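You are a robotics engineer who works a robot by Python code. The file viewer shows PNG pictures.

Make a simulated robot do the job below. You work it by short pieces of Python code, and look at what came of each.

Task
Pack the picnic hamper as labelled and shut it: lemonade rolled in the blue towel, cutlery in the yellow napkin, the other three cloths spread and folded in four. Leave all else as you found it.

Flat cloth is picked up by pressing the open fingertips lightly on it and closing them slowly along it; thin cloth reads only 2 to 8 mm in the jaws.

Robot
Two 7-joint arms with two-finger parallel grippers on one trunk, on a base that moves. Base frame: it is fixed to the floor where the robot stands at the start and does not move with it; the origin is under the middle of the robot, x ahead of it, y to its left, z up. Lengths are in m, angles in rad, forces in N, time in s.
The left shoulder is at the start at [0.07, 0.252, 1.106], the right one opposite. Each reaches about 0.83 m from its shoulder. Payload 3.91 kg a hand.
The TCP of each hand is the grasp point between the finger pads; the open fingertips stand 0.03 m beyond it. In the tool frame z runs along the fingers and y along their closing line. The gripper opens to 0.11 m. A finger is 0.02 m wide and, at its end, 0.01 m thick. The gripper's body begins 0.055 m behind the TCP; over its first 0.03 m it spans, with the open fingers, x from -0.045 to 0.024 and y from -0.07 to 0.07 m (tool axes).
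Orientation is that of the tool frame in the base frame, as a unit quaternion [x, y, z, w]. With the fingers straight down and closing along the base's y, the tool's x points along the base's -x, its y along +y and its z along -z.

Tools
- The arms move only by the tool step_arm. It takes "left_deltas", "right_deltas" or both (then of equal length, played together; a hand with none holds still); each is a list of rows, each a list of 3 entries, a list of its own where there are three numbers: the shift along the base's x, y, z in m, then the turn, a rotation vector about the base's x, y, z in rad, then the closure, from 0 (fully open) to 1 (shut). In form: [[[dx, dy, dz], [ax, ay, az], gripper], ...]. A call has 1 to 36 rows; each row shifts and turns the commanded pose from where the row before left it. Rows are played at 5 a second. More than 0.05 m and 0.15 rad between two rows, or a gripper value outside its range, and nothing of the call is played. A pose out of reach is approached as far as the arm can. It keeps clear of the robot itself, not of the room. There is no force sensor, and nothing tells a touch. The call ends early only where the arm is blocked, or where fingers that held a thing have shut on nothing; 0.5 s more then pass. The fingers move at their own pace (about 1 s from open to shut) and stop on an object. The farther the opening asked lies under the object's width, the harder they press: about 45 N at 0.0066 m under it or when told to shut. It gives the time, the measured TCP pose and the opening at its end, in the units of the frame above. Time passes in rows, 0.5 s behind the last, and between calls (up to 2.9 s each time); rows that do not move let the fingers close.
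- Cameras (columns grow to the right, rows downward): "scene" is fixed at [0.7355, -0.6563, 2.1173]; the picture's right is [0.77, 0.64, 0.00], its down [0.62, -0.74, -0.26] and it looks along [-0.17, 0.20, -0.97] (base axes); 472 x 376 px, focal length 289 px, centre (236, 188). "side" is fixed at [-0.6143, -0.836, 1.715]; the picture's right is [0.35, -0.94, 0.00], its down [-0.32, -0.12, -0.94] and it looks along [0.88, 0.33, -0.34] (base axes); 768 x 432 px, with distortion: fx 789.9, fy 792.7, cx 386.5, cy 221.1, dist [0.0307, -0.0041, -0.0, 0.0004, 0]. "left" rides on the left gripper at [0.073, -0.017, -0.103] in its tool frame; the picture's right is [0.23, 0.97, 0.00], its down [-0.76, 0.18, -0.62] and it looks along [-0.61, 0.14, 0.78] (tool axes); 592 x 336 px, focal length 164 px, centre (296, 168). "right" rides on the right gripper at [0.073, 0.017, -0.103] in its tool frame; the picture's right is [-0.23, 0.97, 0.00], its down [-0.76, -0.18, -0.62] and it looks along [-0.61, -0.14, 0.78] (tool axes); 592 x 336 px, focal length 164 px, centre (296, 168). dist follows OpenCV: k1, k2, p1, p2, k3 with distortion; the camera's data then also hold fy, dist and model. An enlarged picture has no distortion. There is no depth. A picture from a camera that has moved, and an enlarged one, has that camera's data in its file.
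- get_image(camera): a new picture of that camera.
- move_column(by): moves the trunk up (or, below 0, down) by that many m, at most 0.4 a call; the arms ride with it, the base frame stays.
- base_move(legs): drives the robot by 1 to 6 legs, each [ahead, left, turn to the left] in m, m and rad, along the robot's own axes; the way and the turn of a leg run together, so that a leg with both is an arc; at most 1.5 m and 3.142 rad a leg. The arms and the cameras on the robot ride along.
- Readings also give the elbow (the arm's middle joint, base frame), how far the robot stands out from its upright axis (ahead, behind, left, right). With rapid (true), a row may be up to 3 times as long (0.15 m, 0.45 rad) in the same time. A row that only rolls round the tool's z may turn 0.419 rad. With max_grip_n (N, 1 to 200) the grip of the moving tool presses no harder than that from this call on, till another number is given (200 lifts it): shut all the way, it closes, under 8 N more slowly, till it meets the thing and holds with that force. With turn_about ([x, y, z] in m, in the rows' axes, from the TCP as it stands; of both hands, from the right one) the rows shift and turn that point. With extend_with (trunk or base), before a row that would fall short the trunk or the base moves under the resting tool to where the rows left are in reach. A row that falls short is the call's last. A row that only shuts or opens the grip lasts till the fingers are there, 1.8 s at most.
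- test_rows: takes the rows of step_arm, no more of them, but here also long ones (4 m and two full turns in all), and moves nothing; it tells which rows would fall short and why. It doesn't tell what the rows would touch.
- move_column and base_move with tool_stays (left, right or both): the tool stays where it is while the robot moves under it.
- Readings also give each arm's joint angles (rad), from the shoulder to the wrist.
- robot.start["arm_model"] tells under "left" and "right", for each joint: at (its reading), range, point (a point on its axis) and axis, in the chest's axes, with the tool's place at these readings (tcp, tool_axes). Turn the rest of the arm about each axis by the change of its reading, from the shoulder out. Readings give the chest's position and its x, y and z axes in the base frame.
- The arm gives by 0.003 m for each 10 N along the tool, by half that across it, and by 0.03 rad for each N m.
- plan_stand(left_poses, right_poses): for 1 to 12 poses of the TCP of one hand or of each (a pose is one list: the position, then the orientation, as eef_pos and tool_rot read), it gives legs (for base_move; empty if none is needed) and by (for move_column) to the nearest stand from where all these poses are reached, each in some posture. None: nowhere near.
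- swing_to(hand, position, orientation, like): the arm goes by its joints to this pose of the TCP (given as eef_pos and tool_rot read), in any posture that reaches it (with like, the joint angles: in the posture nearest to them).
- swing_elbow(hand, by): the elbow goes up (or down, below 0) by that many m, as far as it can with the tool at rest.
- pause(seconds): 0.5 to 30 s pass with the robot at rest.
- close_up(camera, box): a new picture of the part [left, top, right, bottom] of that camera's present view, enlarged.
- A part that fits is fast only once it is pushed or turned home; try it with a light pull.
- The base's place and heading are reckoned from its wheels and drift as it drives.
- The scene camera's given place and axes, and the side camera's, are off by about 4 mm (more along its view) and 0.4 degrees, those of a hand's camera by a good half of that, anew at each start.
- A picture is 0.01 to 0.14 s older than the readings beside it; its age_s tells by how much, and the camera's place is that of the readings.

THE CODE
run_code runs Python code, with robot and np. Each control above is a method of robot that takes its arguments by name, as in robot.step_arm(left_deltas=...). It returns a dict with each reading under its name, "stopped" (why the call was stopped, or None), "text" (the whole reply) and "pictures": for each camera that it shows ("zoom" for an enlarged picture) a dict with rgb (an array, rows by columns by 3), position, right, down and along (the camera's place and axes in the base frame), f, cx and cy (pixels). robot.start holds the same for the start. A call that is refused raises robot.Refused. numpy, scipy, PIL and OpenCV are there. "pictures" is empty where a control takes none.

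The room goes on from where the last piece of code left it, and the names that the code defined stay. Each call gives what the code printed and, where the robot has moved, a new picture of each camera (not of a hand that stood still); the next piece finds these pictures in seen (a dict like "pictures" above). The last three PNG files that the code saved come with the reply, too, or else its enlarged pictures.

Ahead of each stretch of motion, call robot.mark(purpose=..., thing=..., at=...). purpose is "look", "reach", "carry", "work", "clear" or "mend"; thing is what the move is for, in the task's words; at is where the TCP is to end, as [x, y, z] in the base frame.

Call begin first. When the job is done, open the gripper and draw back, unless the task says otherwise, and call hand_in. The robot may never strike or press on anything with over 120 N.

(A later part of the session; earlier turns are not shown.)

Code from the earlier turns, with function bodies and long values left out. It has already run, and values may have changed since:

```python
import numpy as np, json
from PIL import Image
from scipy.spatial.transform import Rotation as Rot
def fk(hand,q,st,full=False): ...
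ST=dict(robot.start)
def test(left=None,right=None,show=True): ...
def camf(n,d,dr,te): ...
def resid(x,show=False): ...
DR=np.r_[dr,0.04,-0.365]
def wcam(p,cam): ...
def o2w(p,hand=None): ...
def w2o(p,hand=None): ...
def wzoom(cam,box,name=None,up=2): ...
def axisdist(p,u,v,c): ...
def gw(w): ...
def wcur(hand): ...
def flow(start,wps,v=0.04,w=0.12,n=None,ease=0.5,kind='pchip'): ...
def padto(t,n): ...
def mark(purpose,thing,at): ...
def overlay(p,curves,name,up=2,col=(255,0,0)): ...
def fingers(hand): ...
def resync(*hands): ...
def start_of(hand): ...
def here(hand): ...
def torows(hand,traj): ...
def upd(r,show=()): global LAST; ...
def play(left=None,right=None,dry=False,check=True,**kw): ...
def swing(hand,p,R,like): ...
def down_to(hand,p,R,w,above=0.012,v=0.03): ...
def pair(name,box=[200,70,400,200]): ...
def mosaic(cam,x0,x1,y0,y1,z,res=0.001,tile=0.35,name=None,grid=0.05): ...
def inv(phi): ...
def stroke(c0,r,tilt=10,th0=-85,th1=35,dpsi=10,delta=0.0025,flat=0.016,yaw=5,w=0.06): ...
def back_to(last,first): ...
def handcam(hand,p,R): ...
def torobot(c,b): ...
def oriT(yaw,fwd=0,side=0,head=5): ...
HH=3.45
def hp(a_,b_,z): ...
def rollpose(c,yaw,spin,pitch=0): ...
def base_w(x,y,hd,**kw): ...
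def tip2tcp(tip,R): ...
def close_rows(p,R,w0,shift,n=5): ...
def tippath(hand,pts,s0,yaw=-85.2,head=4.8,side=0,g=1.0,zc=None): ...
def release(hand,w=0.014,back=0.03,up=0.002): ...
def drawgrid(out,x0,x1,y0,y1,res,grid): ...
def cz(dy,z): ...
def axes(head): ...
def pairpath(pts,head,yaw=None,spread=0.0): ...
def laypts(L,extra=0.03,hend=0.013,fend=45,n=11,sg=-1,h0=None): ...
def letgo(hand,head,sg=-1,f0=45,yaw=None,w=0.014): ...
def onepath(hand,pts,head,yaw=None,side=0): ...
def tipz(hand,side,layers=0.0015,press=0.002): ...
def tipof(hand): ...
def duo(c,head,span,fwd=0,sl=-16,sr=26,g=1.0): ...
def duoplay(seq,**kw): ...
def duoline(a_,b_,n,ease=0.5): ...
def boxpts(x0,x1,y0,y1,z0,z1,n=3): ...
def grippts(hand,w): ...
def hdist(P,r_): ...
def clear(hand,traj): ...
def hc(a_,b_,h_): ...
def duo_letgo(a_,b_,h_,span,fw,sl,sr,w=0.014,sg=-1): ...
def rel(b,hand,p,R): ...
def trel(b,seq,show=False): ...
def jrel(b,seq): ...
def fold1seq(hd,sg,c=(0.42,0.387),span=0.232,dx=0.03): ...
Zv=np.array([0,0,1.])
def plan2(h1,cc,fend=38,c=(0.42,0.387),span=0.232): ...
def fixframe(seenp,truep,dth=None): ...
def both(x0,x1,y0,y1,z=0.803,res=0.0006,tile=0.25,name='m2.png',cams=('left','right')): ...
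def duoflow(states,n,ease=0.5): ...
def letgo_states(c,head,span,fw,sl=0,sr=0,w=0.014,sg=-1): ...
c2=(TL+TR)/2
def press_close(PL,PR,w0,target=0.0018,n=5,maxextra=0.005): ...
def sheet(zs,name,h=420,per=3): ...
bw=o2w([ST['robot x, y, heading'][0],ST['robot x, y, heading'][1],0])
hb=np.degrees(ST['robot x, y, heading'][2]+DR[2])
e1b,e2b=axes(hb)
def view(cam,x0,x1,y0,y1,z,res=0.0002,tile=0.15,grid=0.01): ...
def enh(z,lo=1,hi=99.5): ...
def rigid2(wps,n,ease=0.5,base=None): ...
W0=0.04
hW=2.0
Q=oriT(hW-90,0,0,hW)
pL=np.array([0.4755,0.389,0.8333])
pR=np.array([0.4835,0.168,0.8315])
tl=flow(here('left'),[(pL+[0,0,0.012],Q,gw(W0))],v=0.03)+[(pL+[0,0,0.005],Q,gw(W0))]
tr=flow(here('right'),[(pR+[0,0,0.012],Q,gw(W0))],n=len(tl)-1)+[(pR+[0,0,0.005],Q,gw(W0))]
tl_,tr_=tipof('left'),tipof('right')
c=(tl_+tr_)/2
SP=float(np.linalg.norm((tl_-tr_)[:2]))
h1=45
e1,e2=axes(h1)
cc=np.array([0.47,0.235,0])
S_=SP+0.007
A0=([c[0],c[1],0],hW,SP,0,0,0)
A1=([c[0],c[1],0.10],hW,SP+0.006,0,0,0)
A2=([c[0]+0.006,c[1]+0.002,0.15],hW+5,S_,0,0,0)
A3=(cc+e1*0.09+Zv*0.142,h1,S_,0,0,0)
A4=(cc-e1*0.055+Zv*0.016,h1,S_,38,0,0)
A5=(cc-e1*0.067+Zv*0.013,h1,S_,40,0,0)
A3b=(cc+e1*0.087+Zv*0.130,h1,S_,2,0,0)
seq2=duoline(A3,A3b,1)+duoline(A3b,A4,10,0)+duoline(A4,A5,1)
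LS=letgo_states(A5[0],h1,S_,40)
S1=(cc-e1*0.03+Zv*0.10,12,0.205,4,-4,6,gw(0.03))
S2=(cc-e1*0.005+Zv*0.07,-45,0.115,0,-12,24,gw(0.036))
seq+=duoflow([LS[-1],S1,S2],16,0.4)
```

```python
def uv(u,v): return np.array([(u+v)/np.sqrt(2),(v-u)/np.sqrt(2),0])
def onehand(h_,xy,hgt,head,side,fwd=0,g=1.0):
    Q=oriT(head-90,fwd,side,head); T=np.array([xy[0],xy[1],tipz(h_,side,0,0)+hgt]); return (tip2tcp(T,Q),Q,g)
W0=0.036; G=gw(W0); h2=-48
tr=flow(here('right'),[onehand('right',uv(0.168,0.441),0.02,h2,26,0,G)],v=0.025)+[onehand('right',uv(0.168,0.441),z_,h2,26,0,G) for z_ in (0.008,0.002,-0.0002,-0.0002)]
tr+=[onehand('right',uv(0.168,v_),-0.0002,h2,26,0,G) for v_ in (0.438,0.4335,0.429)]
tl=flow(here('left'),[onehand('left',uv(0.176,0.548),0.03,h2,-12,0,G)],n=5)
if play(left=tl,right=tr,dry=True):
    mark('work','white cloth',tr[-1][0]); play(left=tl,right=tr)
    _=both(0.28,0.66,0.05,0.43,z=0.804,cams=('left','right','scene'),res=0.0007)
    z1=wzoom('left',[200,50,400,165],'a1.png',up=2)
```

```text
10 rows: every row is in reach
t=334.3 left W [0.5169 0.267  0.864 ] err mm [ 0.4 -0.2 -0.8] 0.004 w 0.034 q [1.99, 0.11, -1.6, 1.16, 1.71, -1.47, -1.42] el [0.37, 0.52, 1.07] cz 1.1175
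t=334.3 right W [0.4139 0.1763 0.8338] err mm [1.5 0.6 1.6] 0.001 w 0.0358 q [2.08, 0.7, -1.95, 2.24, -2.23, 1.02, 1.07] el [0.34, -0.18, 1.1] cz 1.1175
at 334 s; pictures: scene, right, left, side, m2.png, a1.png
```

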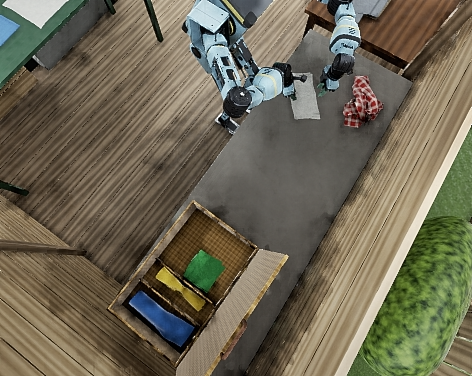

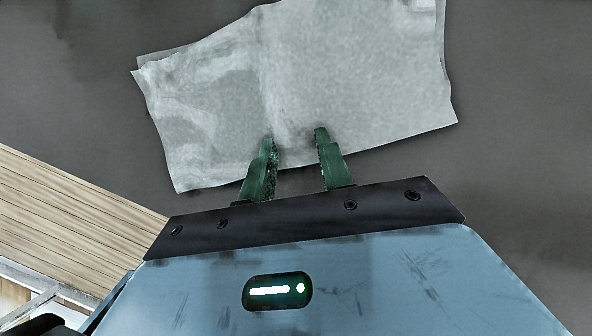

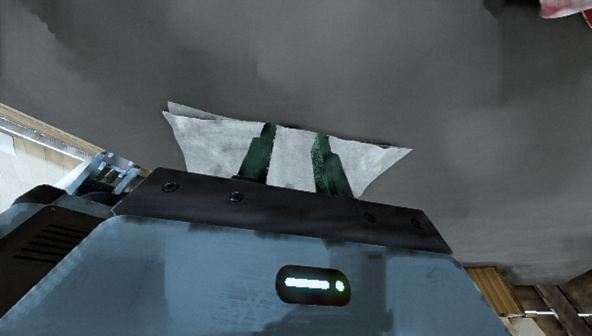

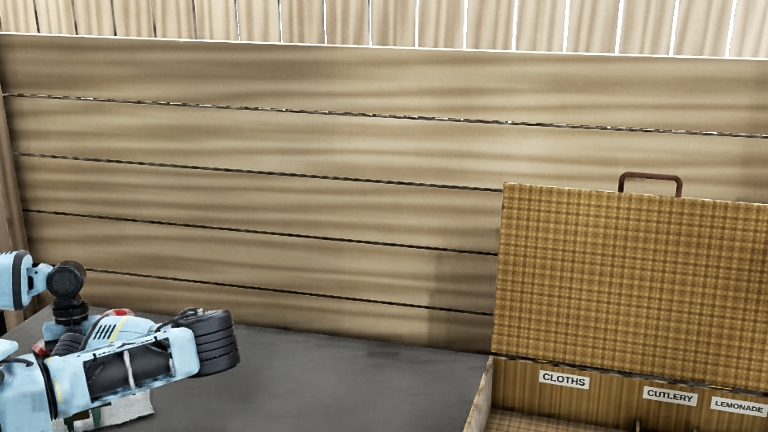

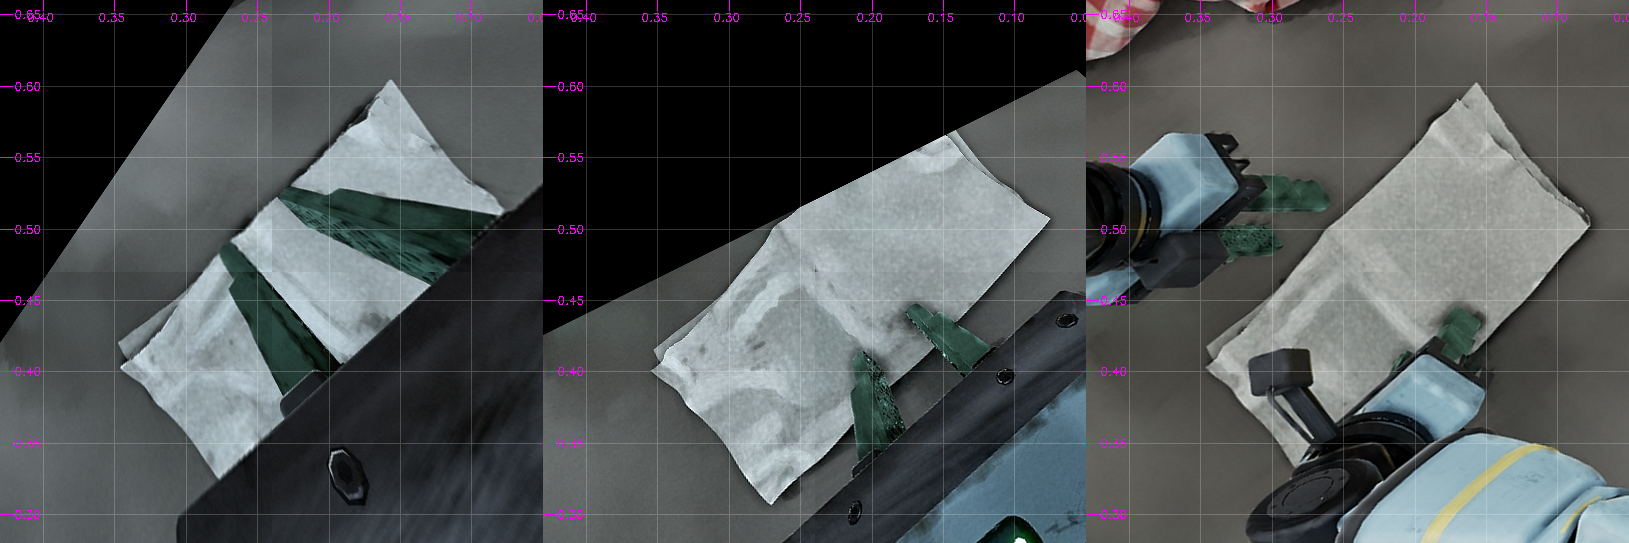

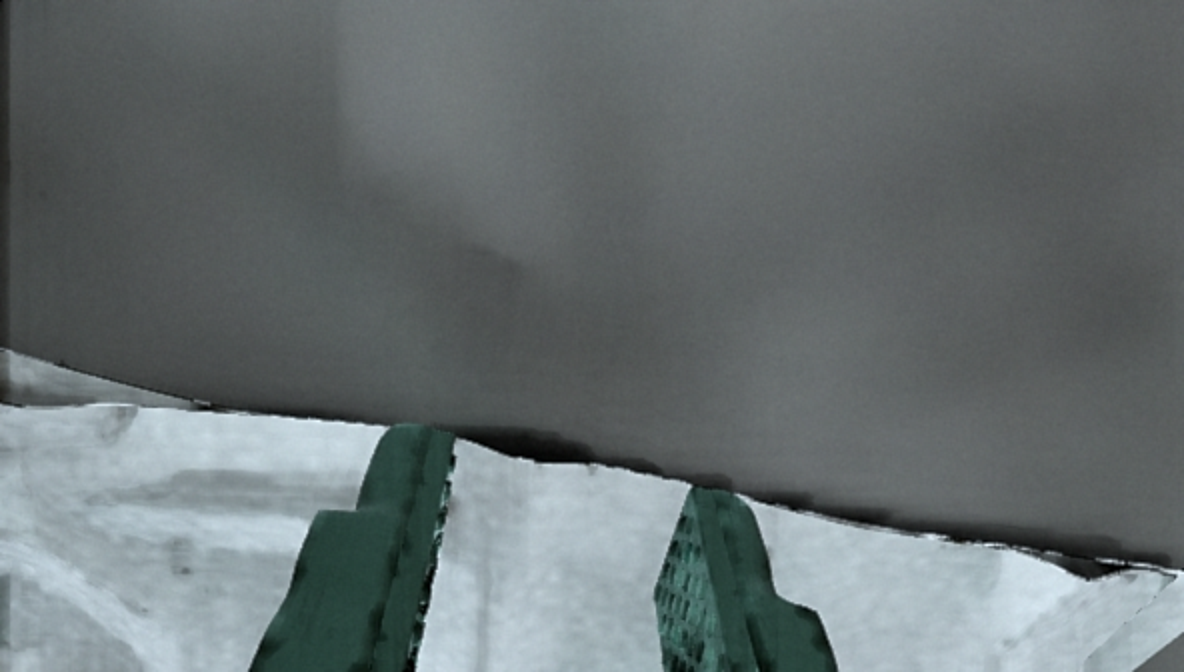

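```python
for vL,sl,sr in [(0.524,0,26),(0.524,0,32),(0.524,0,38),(0.524,-3,34),(0.522,-4,34),(0.52,-6,32),(0.518,-10,30),(0.512,-16,30),(0.508,-20,30),(0.527,0,34)]:
    a=onehand('left',uv(0.176,vL),0.0,h2,sl,0,G); b=onehand('right',uv(0.168,0.429),0.0,h2,sr,0,G)
    r=test(left=[(w2o(a[0],'left'),Rot.from_euler('z',-DR[2])*a[1],G)],right=[(w2o(b[0],'right'),Rot.from_euler('z',-DR[2])*b[1],G)],show=False); print(vL,sl,sr,r['text'][:170])
a_=view('left',0.46,0.56,0.20,0.31,0.803,res=0.0002); b_=view('right',0.37,0.47,0.12,0.23,0.803,res=0.0002); c_=view('scene',0.46,0.56,0.20,0.31,0.803,res=0.0002)
Image.fromarray(np.hstack([a_,b_,c_])).save('v1.png')
z4=wzoom('side',[60,380,170,432],'sd.png',up=1)
```

```text
0.524 0 26 every row is in reach
0.524 0 32 every row is in reach
0.524 0 38 every row is in reach
0.524 -3 34 every row is in reach
0.522 -4 34 every row is in reach
0.52 -6 32 every row is in reach
0.518 -10 30 every row is in reach
0.512 -16 30 every row is in reach
0.508 -20 30 every row is in reach
0.527 0 34 every row is in reach
Traceback (most recent call last):
  File "code139", line 5, in <module>
    Image.fromarray(np.hstack([a_,b_,c_])).save('v1.png')
                    ~~~~~~~~~^^^^^^^^^^^^
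ValueError: all the input array dimensions except for the concatenation axis must match exactly, but along dimension 0, the array at index 0 has size 501 and the array at index 1 has size 500
at 334 s; pictures: scene, side, 953_zoom.png, 955_zoom.png, 957_zoom.png
```

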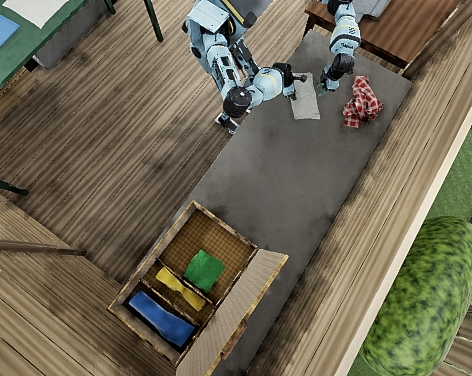

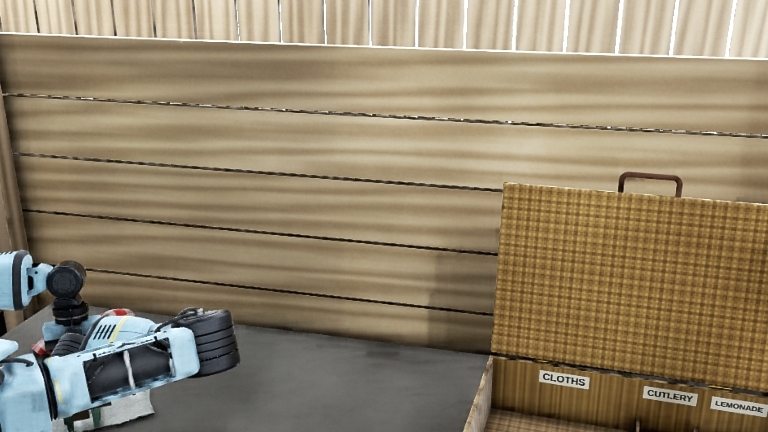

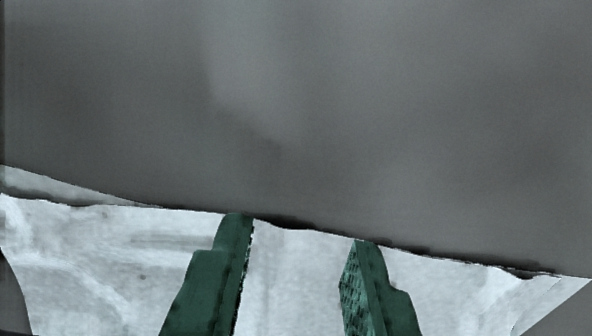

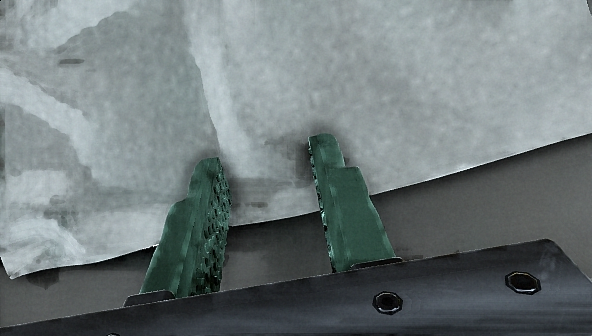

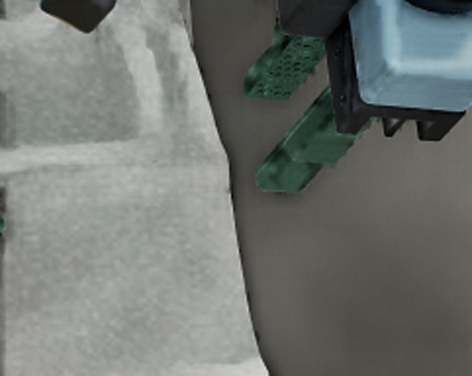

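```python
from scipy.spatial.distance import cdist
def gap(a,b):
    PA,ra=grippts('left',0.11*(1-a[2])); PB,rb=grippts('right',0.11*(1-b[2]))
    D=cdist(a[0]+a[1].apply(PA),b[0]+b[1].apply(PB))-ra[:,None]-rb[None]; i,j=np.unravel_index(D.argmin(),D.shape); return round(D.min(),3),PA[i].round(3),PB[j].round(3)
print('before',gap(*duo(c2,h2,0.096,0,-16,26,G)),gap(*duo(c2,h2,0.1025,0,-12,26,G)))
for vL,sl,sr in [(0.524,0,26),(0.524,0,32),(0.524,0,38),(0.522,-4,34),(0.52,-6,32),(0.518,-10,30),(0.512,-16,30),(0.52,0,34)]:
    a=onehand('left',uv(0.176,vL),0.0,h2,sl,0,G); b=onehand('right',uv(0.168,0.429),0.0,h2,sr,0,G); print(vL,sl,sr,gap(a,b))
def hcat(ims,name):
    h=min(i.shape[0] for i in ims); Image.fromarray(np.hstack([i[:h] for i in ims])).save(name)
hcat([a_,b_,c_],'v1.png')
```

```text
before (np.float64(0.029), array([-0.07 ,  0.02 , -0.103]), array([ 0.098,  0.017, -0.088])) (np.float64(0.026), array([-0.07 ,  0.02 , -0.103]), array([ 0.098,  0.017, -0.088]))
0.524 0 26 (np.float64(0.006), array([-0.055, -0.01 , -0.125]), array([ 0.098, -0.005, -0.088]))
0.524 0 32 (np.float64(0.005), array([-0.07 , -0.01 , -0.125]), array([ 0.098, -0.005, -0.088]))
0.524 0 38 (np.float64(0.021), array([-0.07 , -0.01 , -0.125]), array([ 0.098, -0.005, -0.088]))
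0.522 -4 34 (np.float64(0.02), array([-0.07 , -0.01 , -0.125]), array([ 0.098, -0.005, -0.088]))
0.52 -6 32 (np.float64(0.019), array([-0.07 , -0.01 , -0.125]), array([ 0.098, -0.005, -0.088]))
0.518 -10 30 (np.float64(0.02), array([-0.07 , -0.01 , -0.103]), array([ 0.098, -0.005, -0.088]))
0.512 -16 30 (np.float64(0.027), array([-0.07 , -0.01 , -0.103]), array([ 0.098, -0.005, -0.088]))
0.52 0 34 (np.float64(0.006), array([-0.07 , -0.01 , -0.125]), array([ 0.098, -0.005, -0.088]))
at 334 s; pictures: v1.png
```

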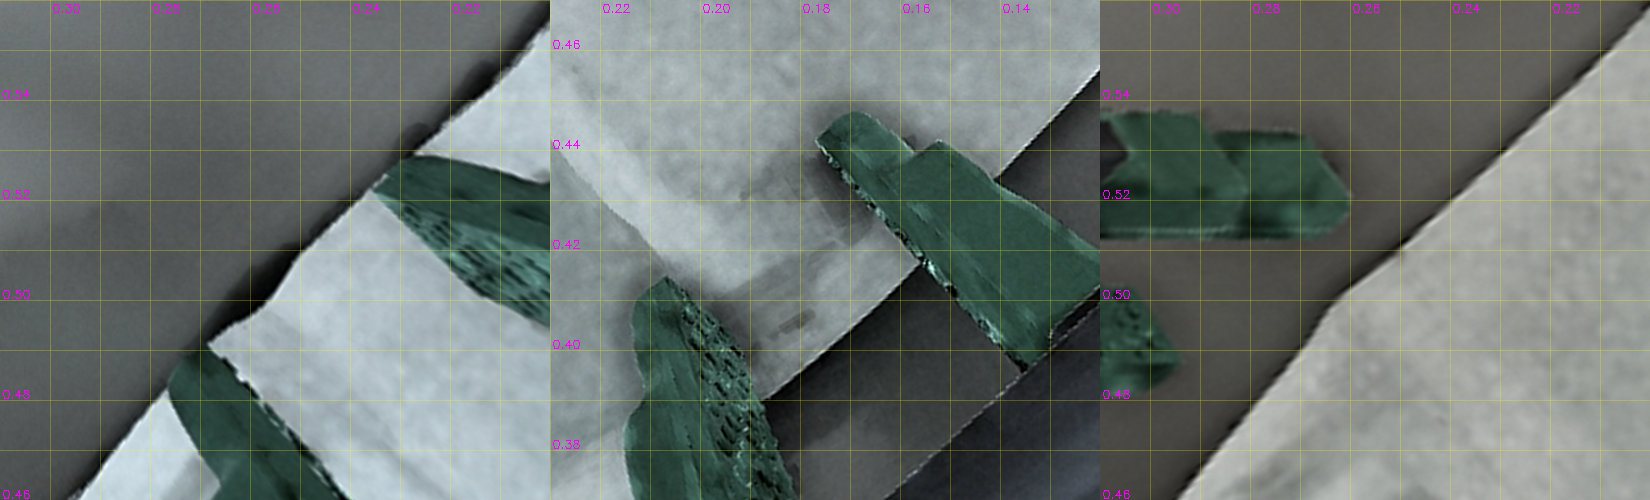

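```python
tl=flow(here('left'),[onehand('left',uv(0.175,0.514),0.018,h2,-16,0,G),onehand('left',uv(0.175,0.510),0.008,h2,-16,0,G)],n=4)+[onehand('left',uv(0.175,0.510),0.003,h2,-16,0,G)]
tr=flow(here('right'),[onehand('right',uv(0.168,0.429),-0.0004,h2,30,0,G)],n=3)
print(min(gap(a,b)[0] for a,b in zip(tl,padto(tr,len(tl)))))
play(left=tl,right=tr)
press_close(onehand('left',uv(0.175,0.510),-0.0013,h2,-16,0,G)[:2],onehand('right',uv(0.168,0.429),-0.0011,h2,30,0,G)[:2],W0,target=0.0025,n=7)
_=both(0.28,0.66,0.05,0.43,z=0.804,cams=('left','right','scene'),res=0.0007)
z1=wzoom('left',[255,90,345,150]); z2=wzoom('right',[200,0,380,160]); sheet([z1,z2],'sh4.png',h=480,per=2)
```

```text
0.024
t=335.7 left W [0.4909 0.2421 0.8373] err mm [ 0.4 -0.4 -0.5] 0.003 w 0.034 q [1.92, 0.09, -1.59, 1.19, 1.71, -1.42, -1.38] el [0.37, 0.52, 1.05] cz 1.1173
t=335.7 right W [0.4119 0.1745 0.8338] err mm [ 0.9 -0.1  2.3] 0.003 w 0.0356 q [2.06, 0.74, -1.97, 2.28, -2.35, 0.99, 1.12] el [0.33, -0.19, 1.09] cz 1.1173
t=336.1 left W [0.4909 0.2421 0.8364] err mm [ 0.4 -0.4  2.9] 0.004 w 0.034 q [1.92, 0.09, -1.59, 1.19, 1.7, -1.42, -1.38] el [0.37, 0.52, 1.05] cz 1.1174
t=336.1 right W [0.4116 0.1747 0.8337] err mm [0.6 0.1 2.9] 0.006 w 0.0356 q [2.06, 0.74, -1.97, 2.28, -2.36, 0.99, 1.13] el [0.33, -0.19, 1.09] cz 1.1174
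t=340.1 left W [0.4905 0.2416 0.8367] err mm [ 0.  -0.8  3.2] 0.008 w 0.0023 q [1.92, 0.09, -1.6, 1.19, 1.72, -1.41, -1.39] el [0.37, 0.52, 1.05] cz 1.1177
t=340.1 right W [0.4119 0.175  0.834 ] err mm [0.9 0.5 3.2] 0.006 w 0.0022 q [2.06, 0.74, -1.96, 2.28, -2.35, 0.99, 1.12] el [0.33, -0.19, 1.09] cz 1.1177
at 340 s; pictures: scene, right, left, side, m2.png, sh4.png
```

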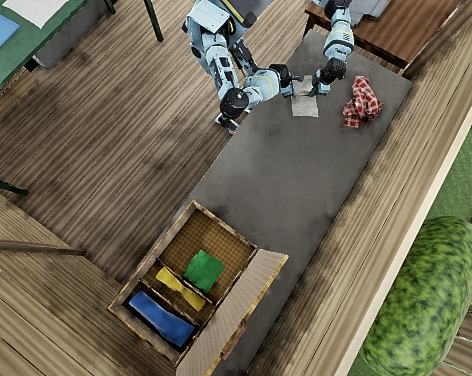

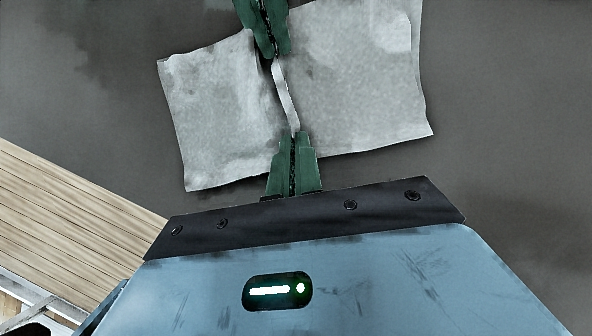

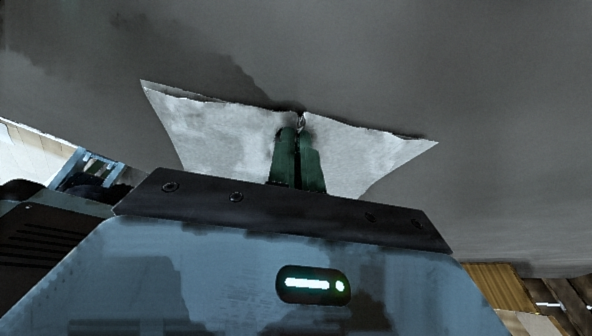

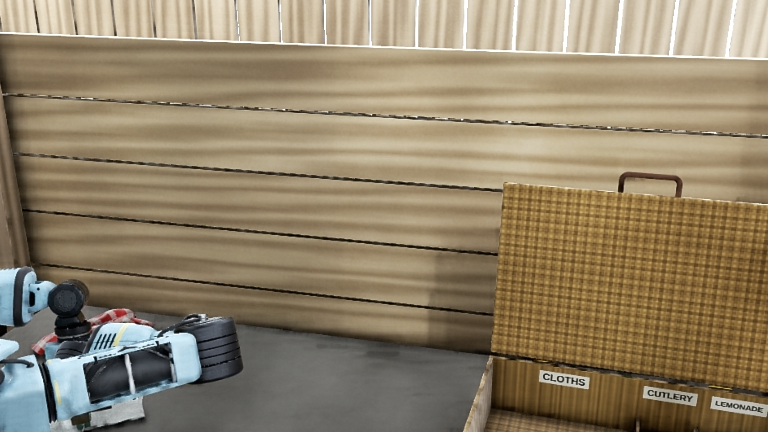

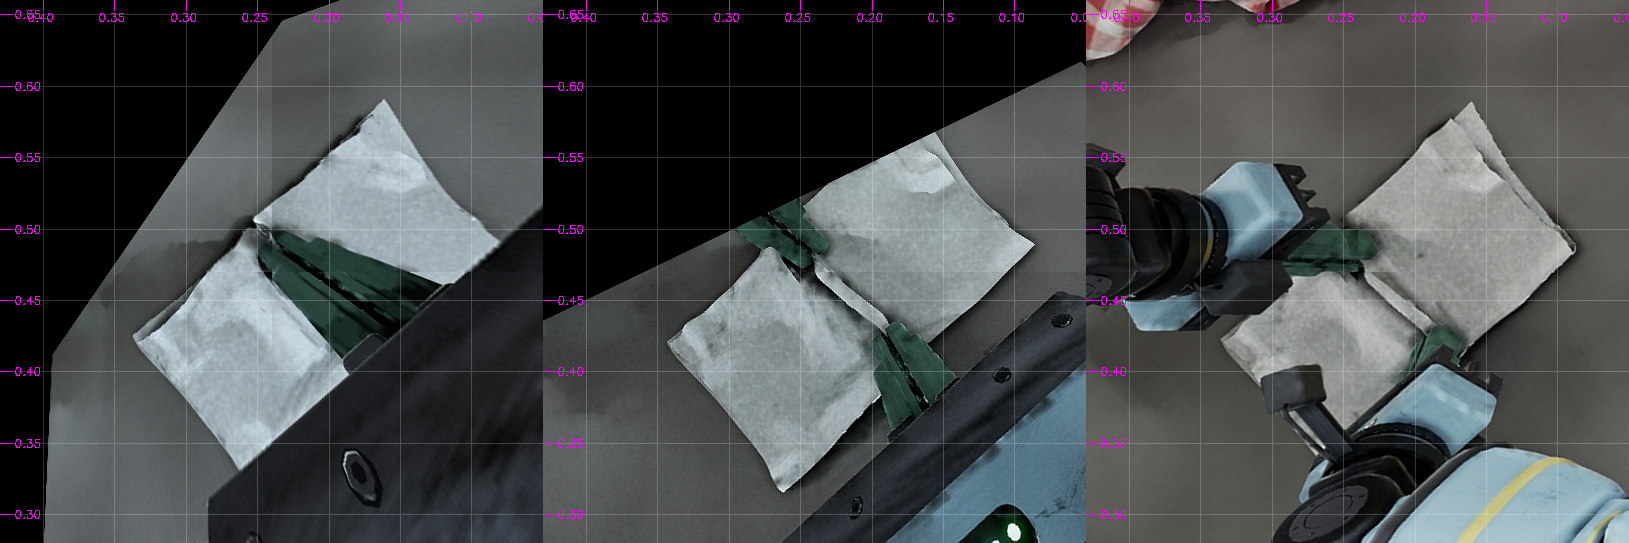

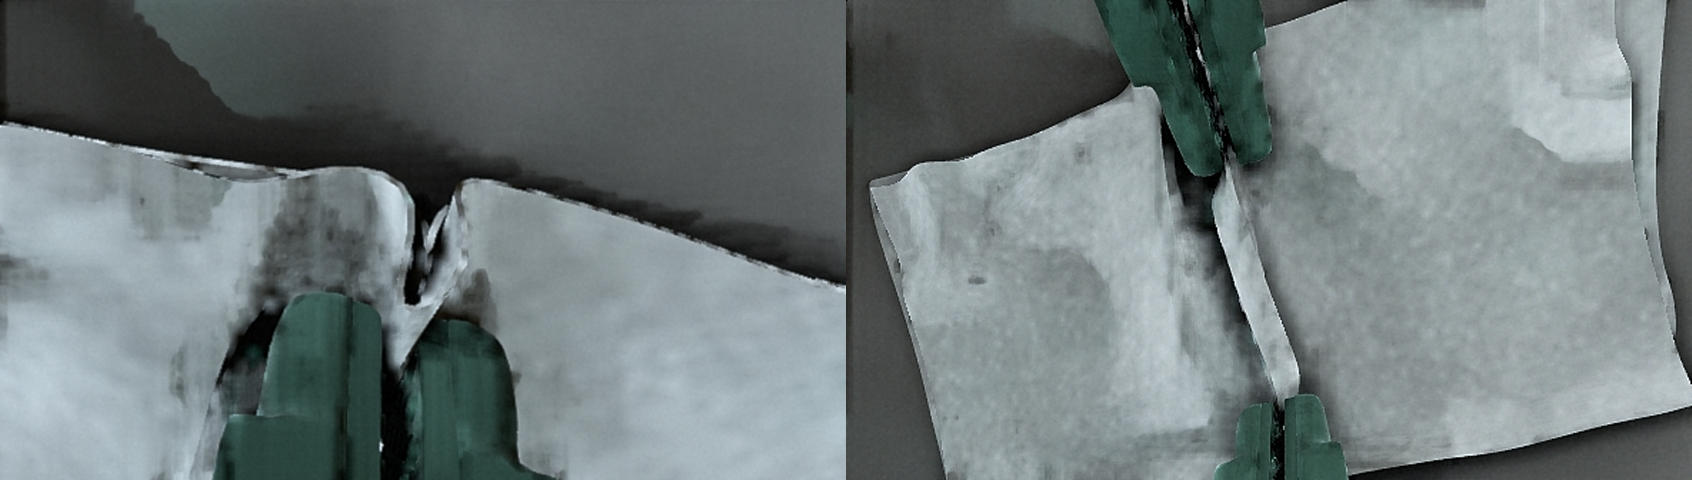

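```python
tl_,tr_=tipof('left'),tipof('right'); c2=(tl_+tr_)/2; c2[2]=0; d=(tl_-tr_)[:2]; SP2=float(np.linalg.norm(d)); h2b=float(np.degrees(np.arctan2(d[1],d[0]))-90); print(c2,SP2,h2b)
C0=(c2,h2b,SP2,0,-16,30); C1=(c2+Zv*0.145,h2b,SP2+0.003,0,-16,30)
seq=duoline(C0,C1,9,0.8)
mark('work','white cloth',seq[-1][0][0]); duoplay(seq)
z1=wzoom('left',[220,40,380,190]); z2=wzoom('right',[200,0,380,190]); z4=wzoom('side',[20,310,190,432]); z5=wzoom('scene',[280,50,345,120])
sheet([z1,z2,z4,z5],'sh2.png',h=440,per=2)
```

```text
[0.45325545 0.21071782 0.        ] 0.08130190649671132 -49.93921554212613
t=342.4 left W [0.4907 0.2416 0.979 ] err mm [-1.1 -1.6 -0.8] 0.010 w 0.0023 q [2.13, 0.09, -1.47, 1.2, 1.86, -1.63, -1.36] el [0.37, 0.52, 1.13] cz 1.1165
t=342.4 right W [0.4116 0.1748 0.9782] err mm [2.1 0.8 1.3] 0.007 w 0.0022 q [2.38, 0.78, -1.78, 2.36, -1.87, 1.12, 1.03] el [0.32, -0.2, 1.18] cz 1.1165
at 344 s; pictures: scene, right, left, side, sh2.png
```

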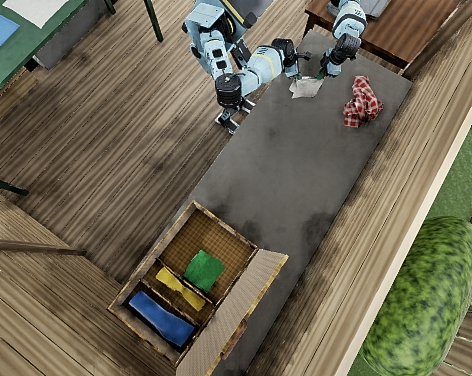

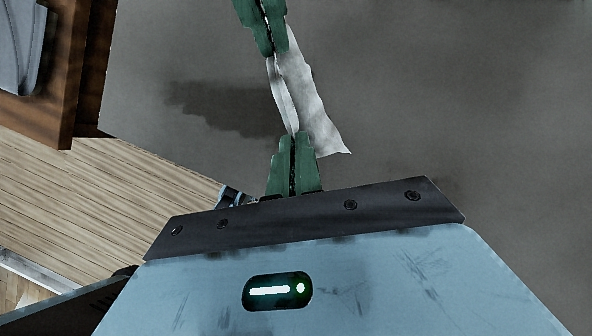

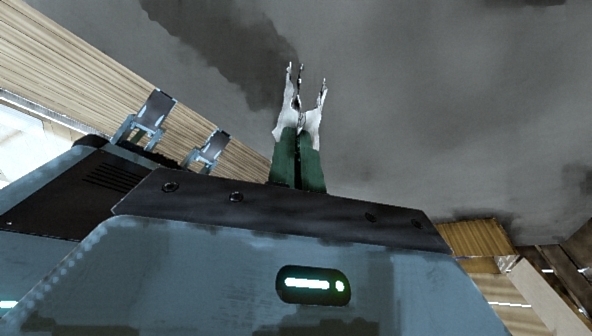

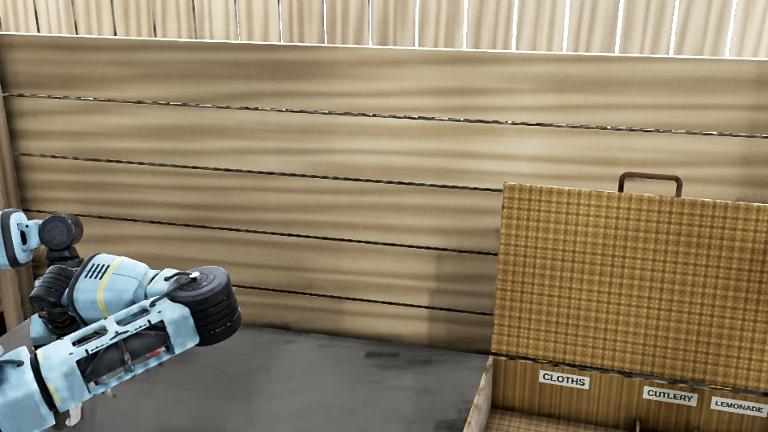

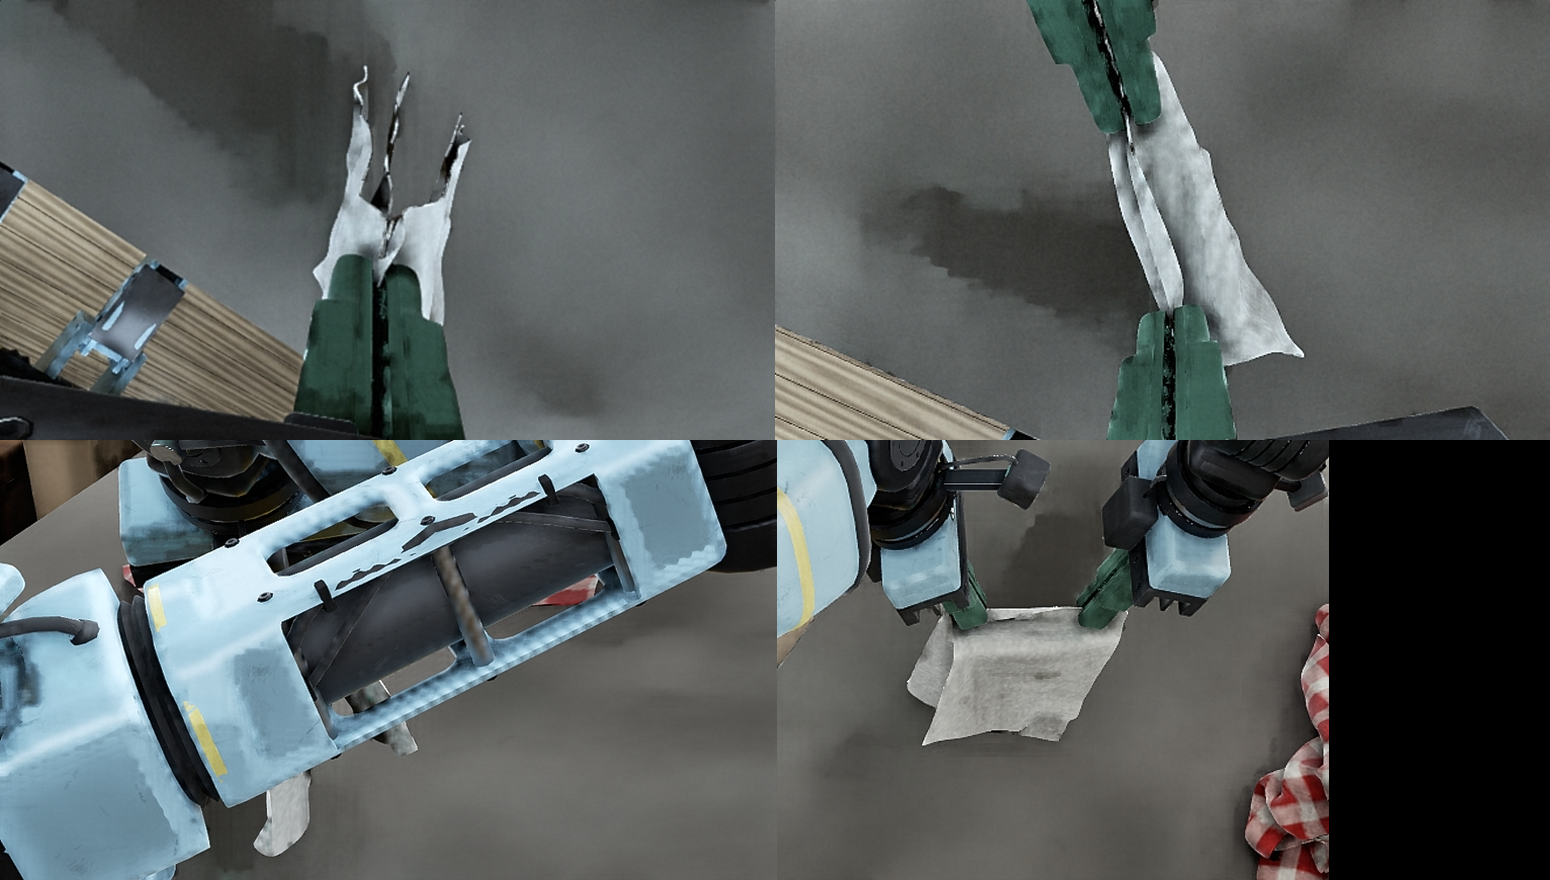

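```python
SPc=SP2+0.003
cend=bw+e1b*0.49-e2b*0.05
C2=(cend+Zv*0.285,hb,SPc,8,-16,30)
seq=duoline(C1,C2,11,0.8)
print(min(gap(a,b)[0] for a,b in seq))
if duoplay(seq,dry=True):
    mark('carry','white cloth',hp(0.15,0.158,0.87)); duoplay(seq)
    r=base_w(0.085,-0.615,0.05)
    _=both(0.38,0.80,-0.92,-0.48,z=0.928,cams=('left','right','scene'),res=0.0008)
```

```text
0.028
11 rows: every row is in reach
t=346.9 left W [0.4566 0.2835 1.12  ] err mm [ 1.  -1.1  0.5] 0.007 w 0.0023 q [2.44, 0.35, -1.44, 1.64, 1.86, -1.48, -0.24] el [0.34, 0.6, 1.22] cz 1.1172
t=346.9 right W [0.4623 0.178  1.1175] err mm [-0.   0.7  0.8] 0.007 w 0.0022 q [2.44, 0.76, -1.5, 1.86, -1.12, 1.25, -0.47] el [0.31, -0.2, 1.2] cz 1.1172
base [0.0771, -0.5958, 0.031] out [0.54, 0.3, 0.4, 0.53] chest [0.1285, -0.5938, 1.1169] t 355.1
at 356 s; pictures: scene, right, left, side, m2.png
```

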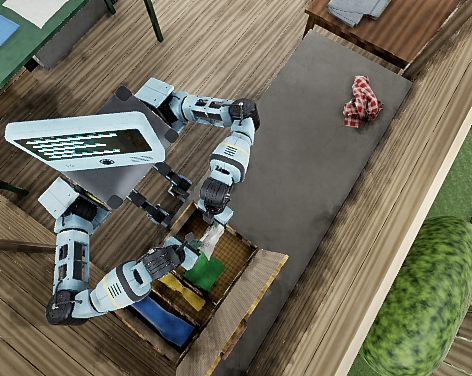

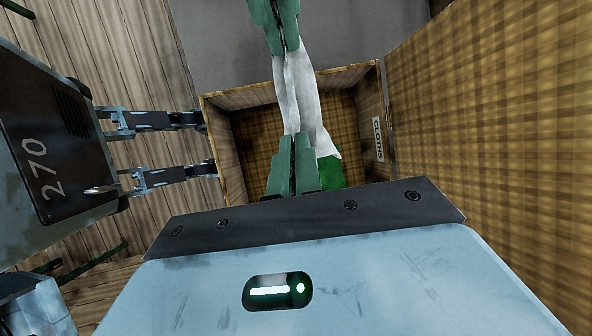

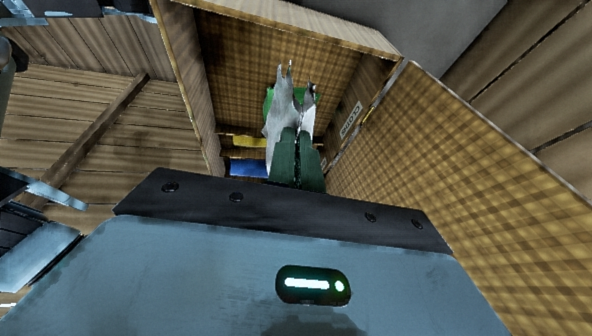

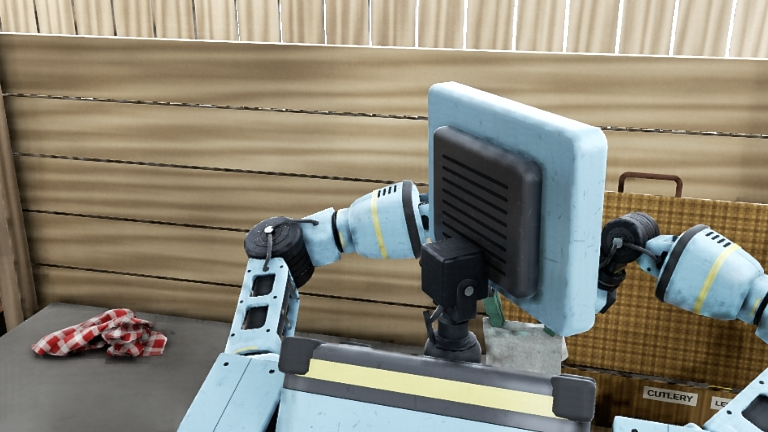

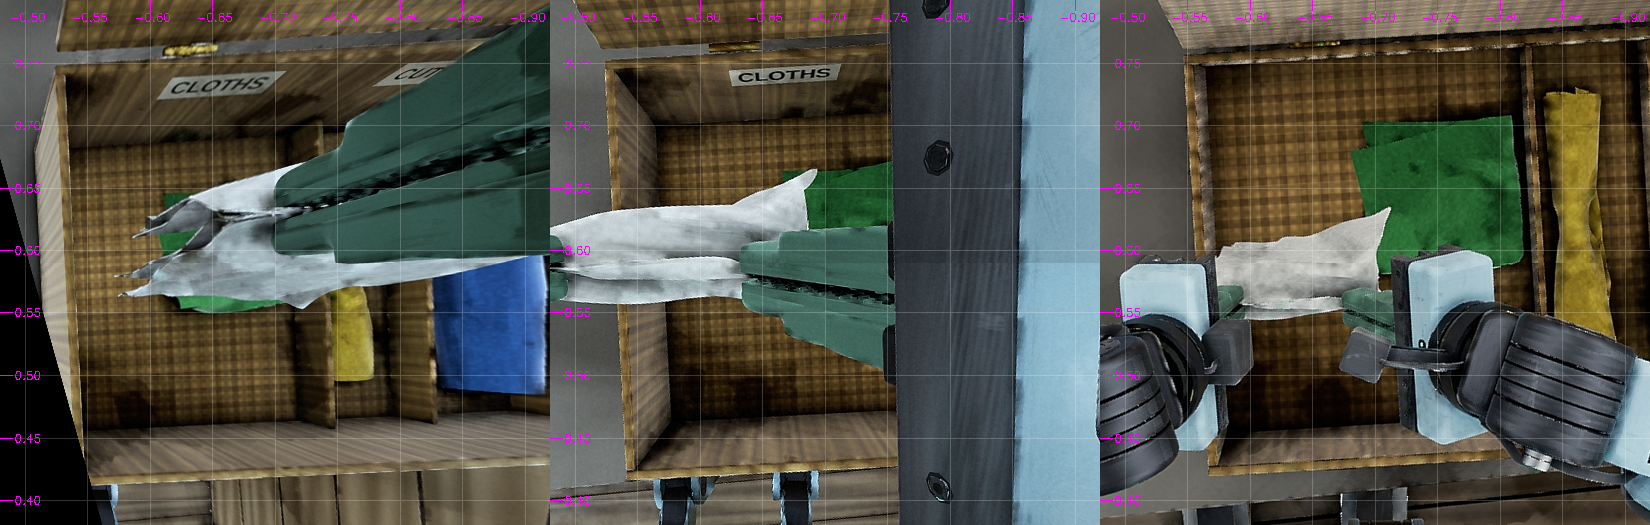

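```python
fixframe([(0.7495,-0.5235),(0.4150,-0.5425)],[(0.753,-0.548),(0.420,-0.568)])
print(o2w([ST['robot x, y, heading'][0],ST['robot x, y, heading'][1],0]),ST['robot x, y, heading'][2]+DR[2])
_=both(0.38,0.80,-0.92,-0.48,z=0.928,cams=('left','right','scene'),res=0.0008)
res=[]
for b_ in (0.195,0.2,0.205,0.21):
  for fw in (15,20,25):
      for sl,sr in ((-16,30),(-14,30),(-16,28),(-14,28)):
        s=duo(hc(0.155,b_,0.026),HH,SPc,fw,sl,sr)
        cl=clear('left',[s[0]])[0]; cr=clear('right',[s[1]])[0]
        res.append((min(cl[0],cr[0]),b_,fw,sl,sr,cl,cr,float(gap(*s)[0])))
res.sort(key=lambda r:-r[0])
for r in res[:14]: print(r)
```

```text
dth 0.0032 DR [ 0.0087 -0.0215  0.0233  0.0771 -0.5958]
[ 0.08577306 -0.61727125  0.        ] 0.0542718601323194
(0.022, 0.2, 15, -14, 28, (0.023, 'left'), (0.022, 'div1'), 0.018)
(0.021, 0.2, 15, -14, 30, (0.023, 'left'), (0.021, 'div1'), 0.024)
(0.021, 0.2, 20, -14, 30, (0.021, 'left'), (0.021, 'div1'), 0.024)
(0.021, 0.2, 20, -14, 28, (0.021, 'left'), (0.021, 'div1'), 0.018)
(0.021, 0.2, 25, -14, 28, (0.021, 'left'), (0.021, 'div1'), 0.018)
(0.02, 0.2, 25, -14, 30, (0.021, 'left'), (0.02, 'div1'), 0.024)
(0.018, 0.195, 15, -14, 30, (0.018, 'left'), (0.026, 'div1'), 0.024)
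(0.018, 0.195, 15, -14, 28, (0.018, 'left'), (0.027, 'div1'), 0.018)
(0.018, 0.2, 15, -16, 30, (0.018, 'left'), (0.021, 'div1'), 0.028)
(0.018, 0.2, 15, -16, 28, (0.018, 'left'), (0.022, 'div1'), 0.023)
(0.018, 0.2, 20, -16, 30, (0.018, 'left'), (0.021, 'div1'), 0.028)
(0.018, 0.2, 20, -16, 28, (0.018, 'left'), (0.021, 'div1'), 0.023)
(0.018, 0.205, 15, -16, 28, (0.023, 'left'), (0.018, 'div1'), 0.023)
(0.018, 0.205, 15, -14, 28, (0.028, 'left'), (0.018, 'div1'), 0.018)
at 356 s; pictures: m2.png
```

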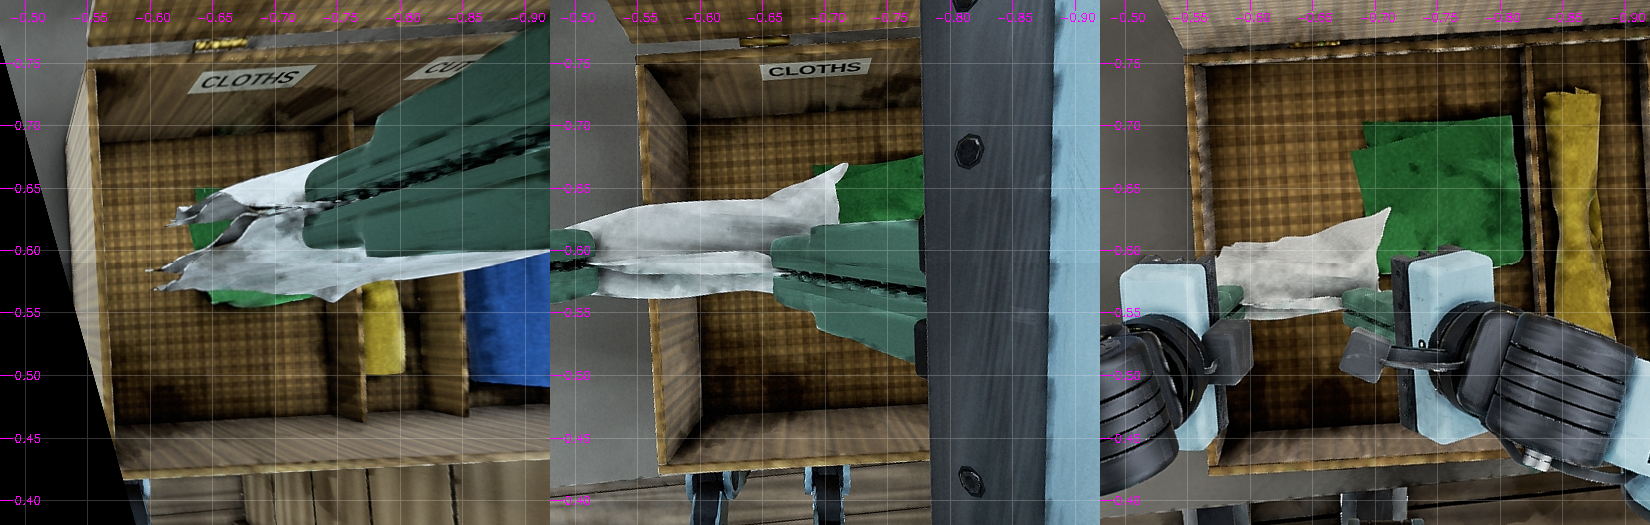

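```python
def armclear(h_):
    q=np.array(ST[h_+'_joint angles']); P,Rt,pts,_=fk(h_,q,ST,True); el=o2w(ST[h_+'_elbow']); wr=o2w(pts[5])
    C=np.array([el+(wr-el)*t for t in np.linspace(0,1,12)]); return hdist(C,np.full(12,0.068)),el.round(3),wr.round(3)
c0=(tipof('left')+tipof('right'))/2
B0=([c0[0],c0[1],0.285],np.degrees(ST['robot x, y, heading'][2]+DR[2]),SPc,8,-16,30)
B1=(hc(0.245,0.2,0.215),HH,SPc,18,-15,30); B2=(hc(0.286,0.2,0.147),HH,SPc,20,-14,30)
B2b=(hc(0.25,0.2,0.122),HH,SPc,21,-14,30); B3=(hc(0.16,0.2,0.034),HH,SPc,25,-14,30); B4=(hc(0.148,0.2,0.027),HH,SPc,25,-14,30)
seq=duoflow([B0,B1,B2],10,0.8); seq2=duoline(B2,B2b,3,0)+duoline(B2b,B3,8,0)+duoline(B3,B4,1)
for s in (seq,seq2): print(clear('left',[a[0] for a in s]),clear('right',[a[1] for a in s]))
if duoplay(seq+seq2,dry=True):
    duoplay(seq); duoplay(seq2[:7]); print(armclear('left'),armclear('right'))
    _=pair('p.png',[200,10,420,200])
```

```text
((0.038, 'lid'), 9) ((0.025, 'lid'), 9)
((0.021, 'left'), 11) ((0.02, 'div1'), 11)
22 rows: every row is in reach
t=358.9 left W [ 0.7031 -0.7024  0.988 ] err mm [-0.7 -1.4 -0. ] 0.010 w 0.0023 q [2.24, -0.09, -1.65, 1.06, 1.54, -1.2, -0.43] el [0.46, -0.39, 1.16] cz 1.1158
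t=358.9 right W [ 0.7109 -0.8061  0.9849] err mm [-0.4  1.3 -0.5] 0.004 w 0.0022 q [2.13, 0.9, -1.56, 1.6, -1.31, 1.04, -1.03] el [0.39, -1.08, 1.12] cz 1.1158
t=361.3 left W [ 0.6207 -0.7074  0.9191] err mm [-0.8 -1.5  0.6] 0.007 w 0.0023 q [2.19, 0.0, -1.76, 1.51, 1.29, -1.12, -0.01] el [0.47, -0.36, 1.14] cz 1.1195
t=361.3 right W [ 0.6285 -0.8105  0.9157] err mm [-0.7  1.8 -0.2] 0.002 w 0.0022 q [2.02, 1.1, -1.64, 1.98, -1.57, 0.82, -0.84] el [0.34, -1.12, 1.1] cz 1.1195
((0.108, 'left'), array([ 0.472, -0.37 ,  1.141]), array([ 0.545, -0.666,  1.089])) ((0.083, 'front'), array([ 0.36 , -1.137,  1.097]), array([ 0.565, -0.909,  1.062]))
at 361 s; pictures: scene, right, left, side, p.png
```

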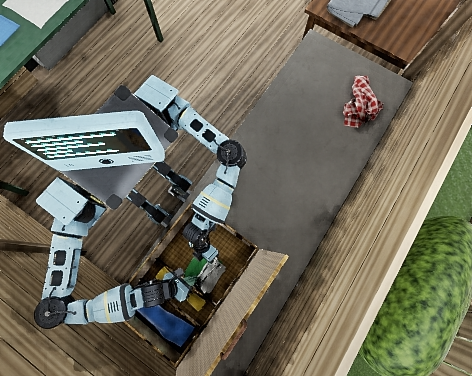

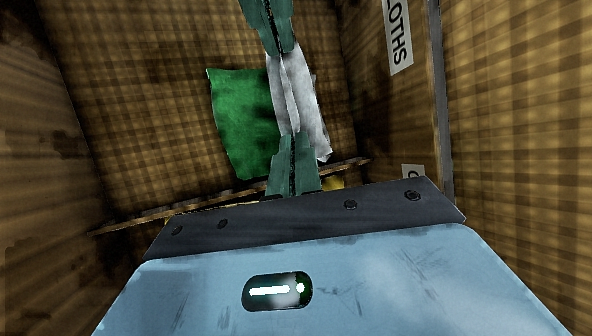

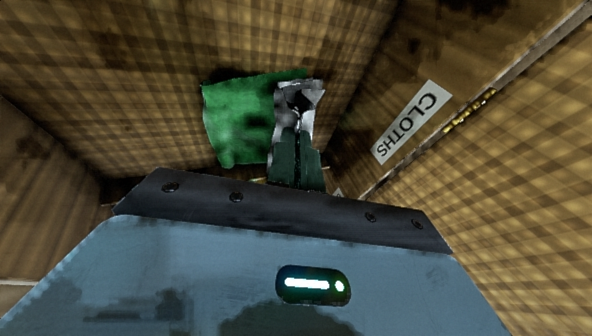

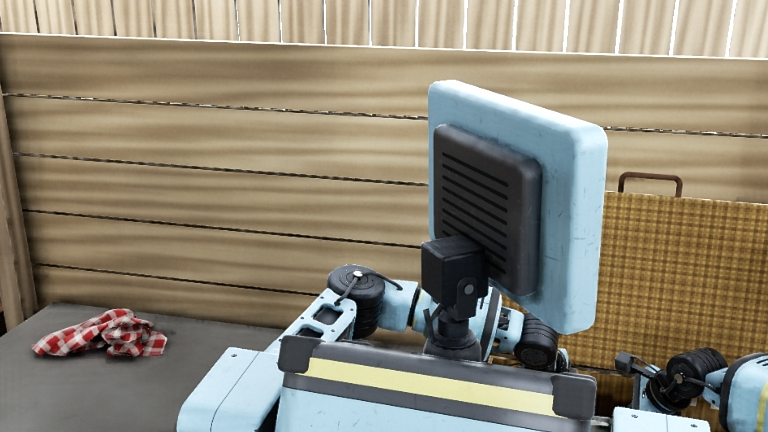

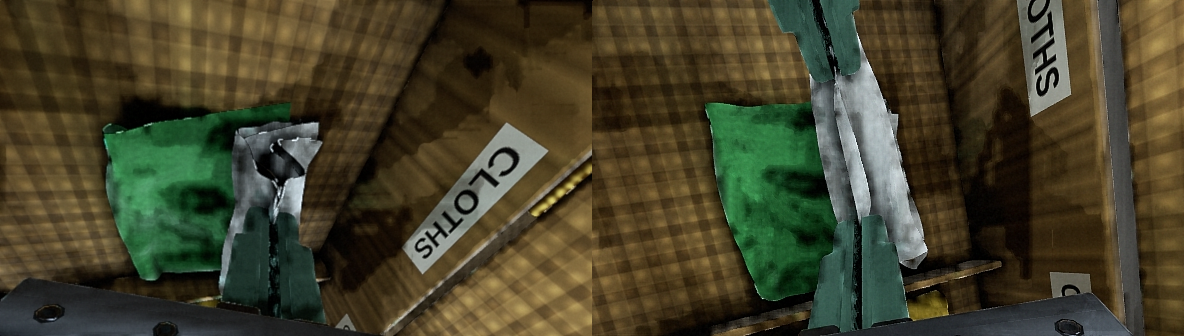

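```python
duoplay(seq2[7:]); print(armclear('left'),armclear('right'))
z1=wzoom('left',[250,70,390,190]); z2=wzoom('right',[240,10,400,190]); z5=wzoom('scene',[175,235,240,300])
sheet([z1,z2,z5],'sh2.png',h=400,per=2)
```

```text
t=362.9 left W [ 0.5637 -0.7104  0.868 ] err mm [-0.1 -1.   0.9] 0.011 w 0.0023 q [2.15, -0.0, -1.86, 1.71, 1.1, -1.11, 0.26] el [0.47, -0.36, 1.12] cz 1.1167
t=362.9 right W [ 0.5713 -0.8137  0.8645] err mm [-0.1  2.  -0. ] 0.009 w 0.0022 q [1.93, 1.22, -1.74, 2.17, -1.82, 0.68, -0.69] el [0.31, -1.14, 1.08] cz 1.1167
((0.05, 'front'), array([ 0.473, -0.372,  1.123]), array([ 0.483, -0.668,  1.035])) ((0.026, 'front'), array([ 0.327, -1.157,  1.081]), array([ 0.503, -0.914,  1.008]))
at 363 s; pictures: scene, right, left, side, sh2.png
```

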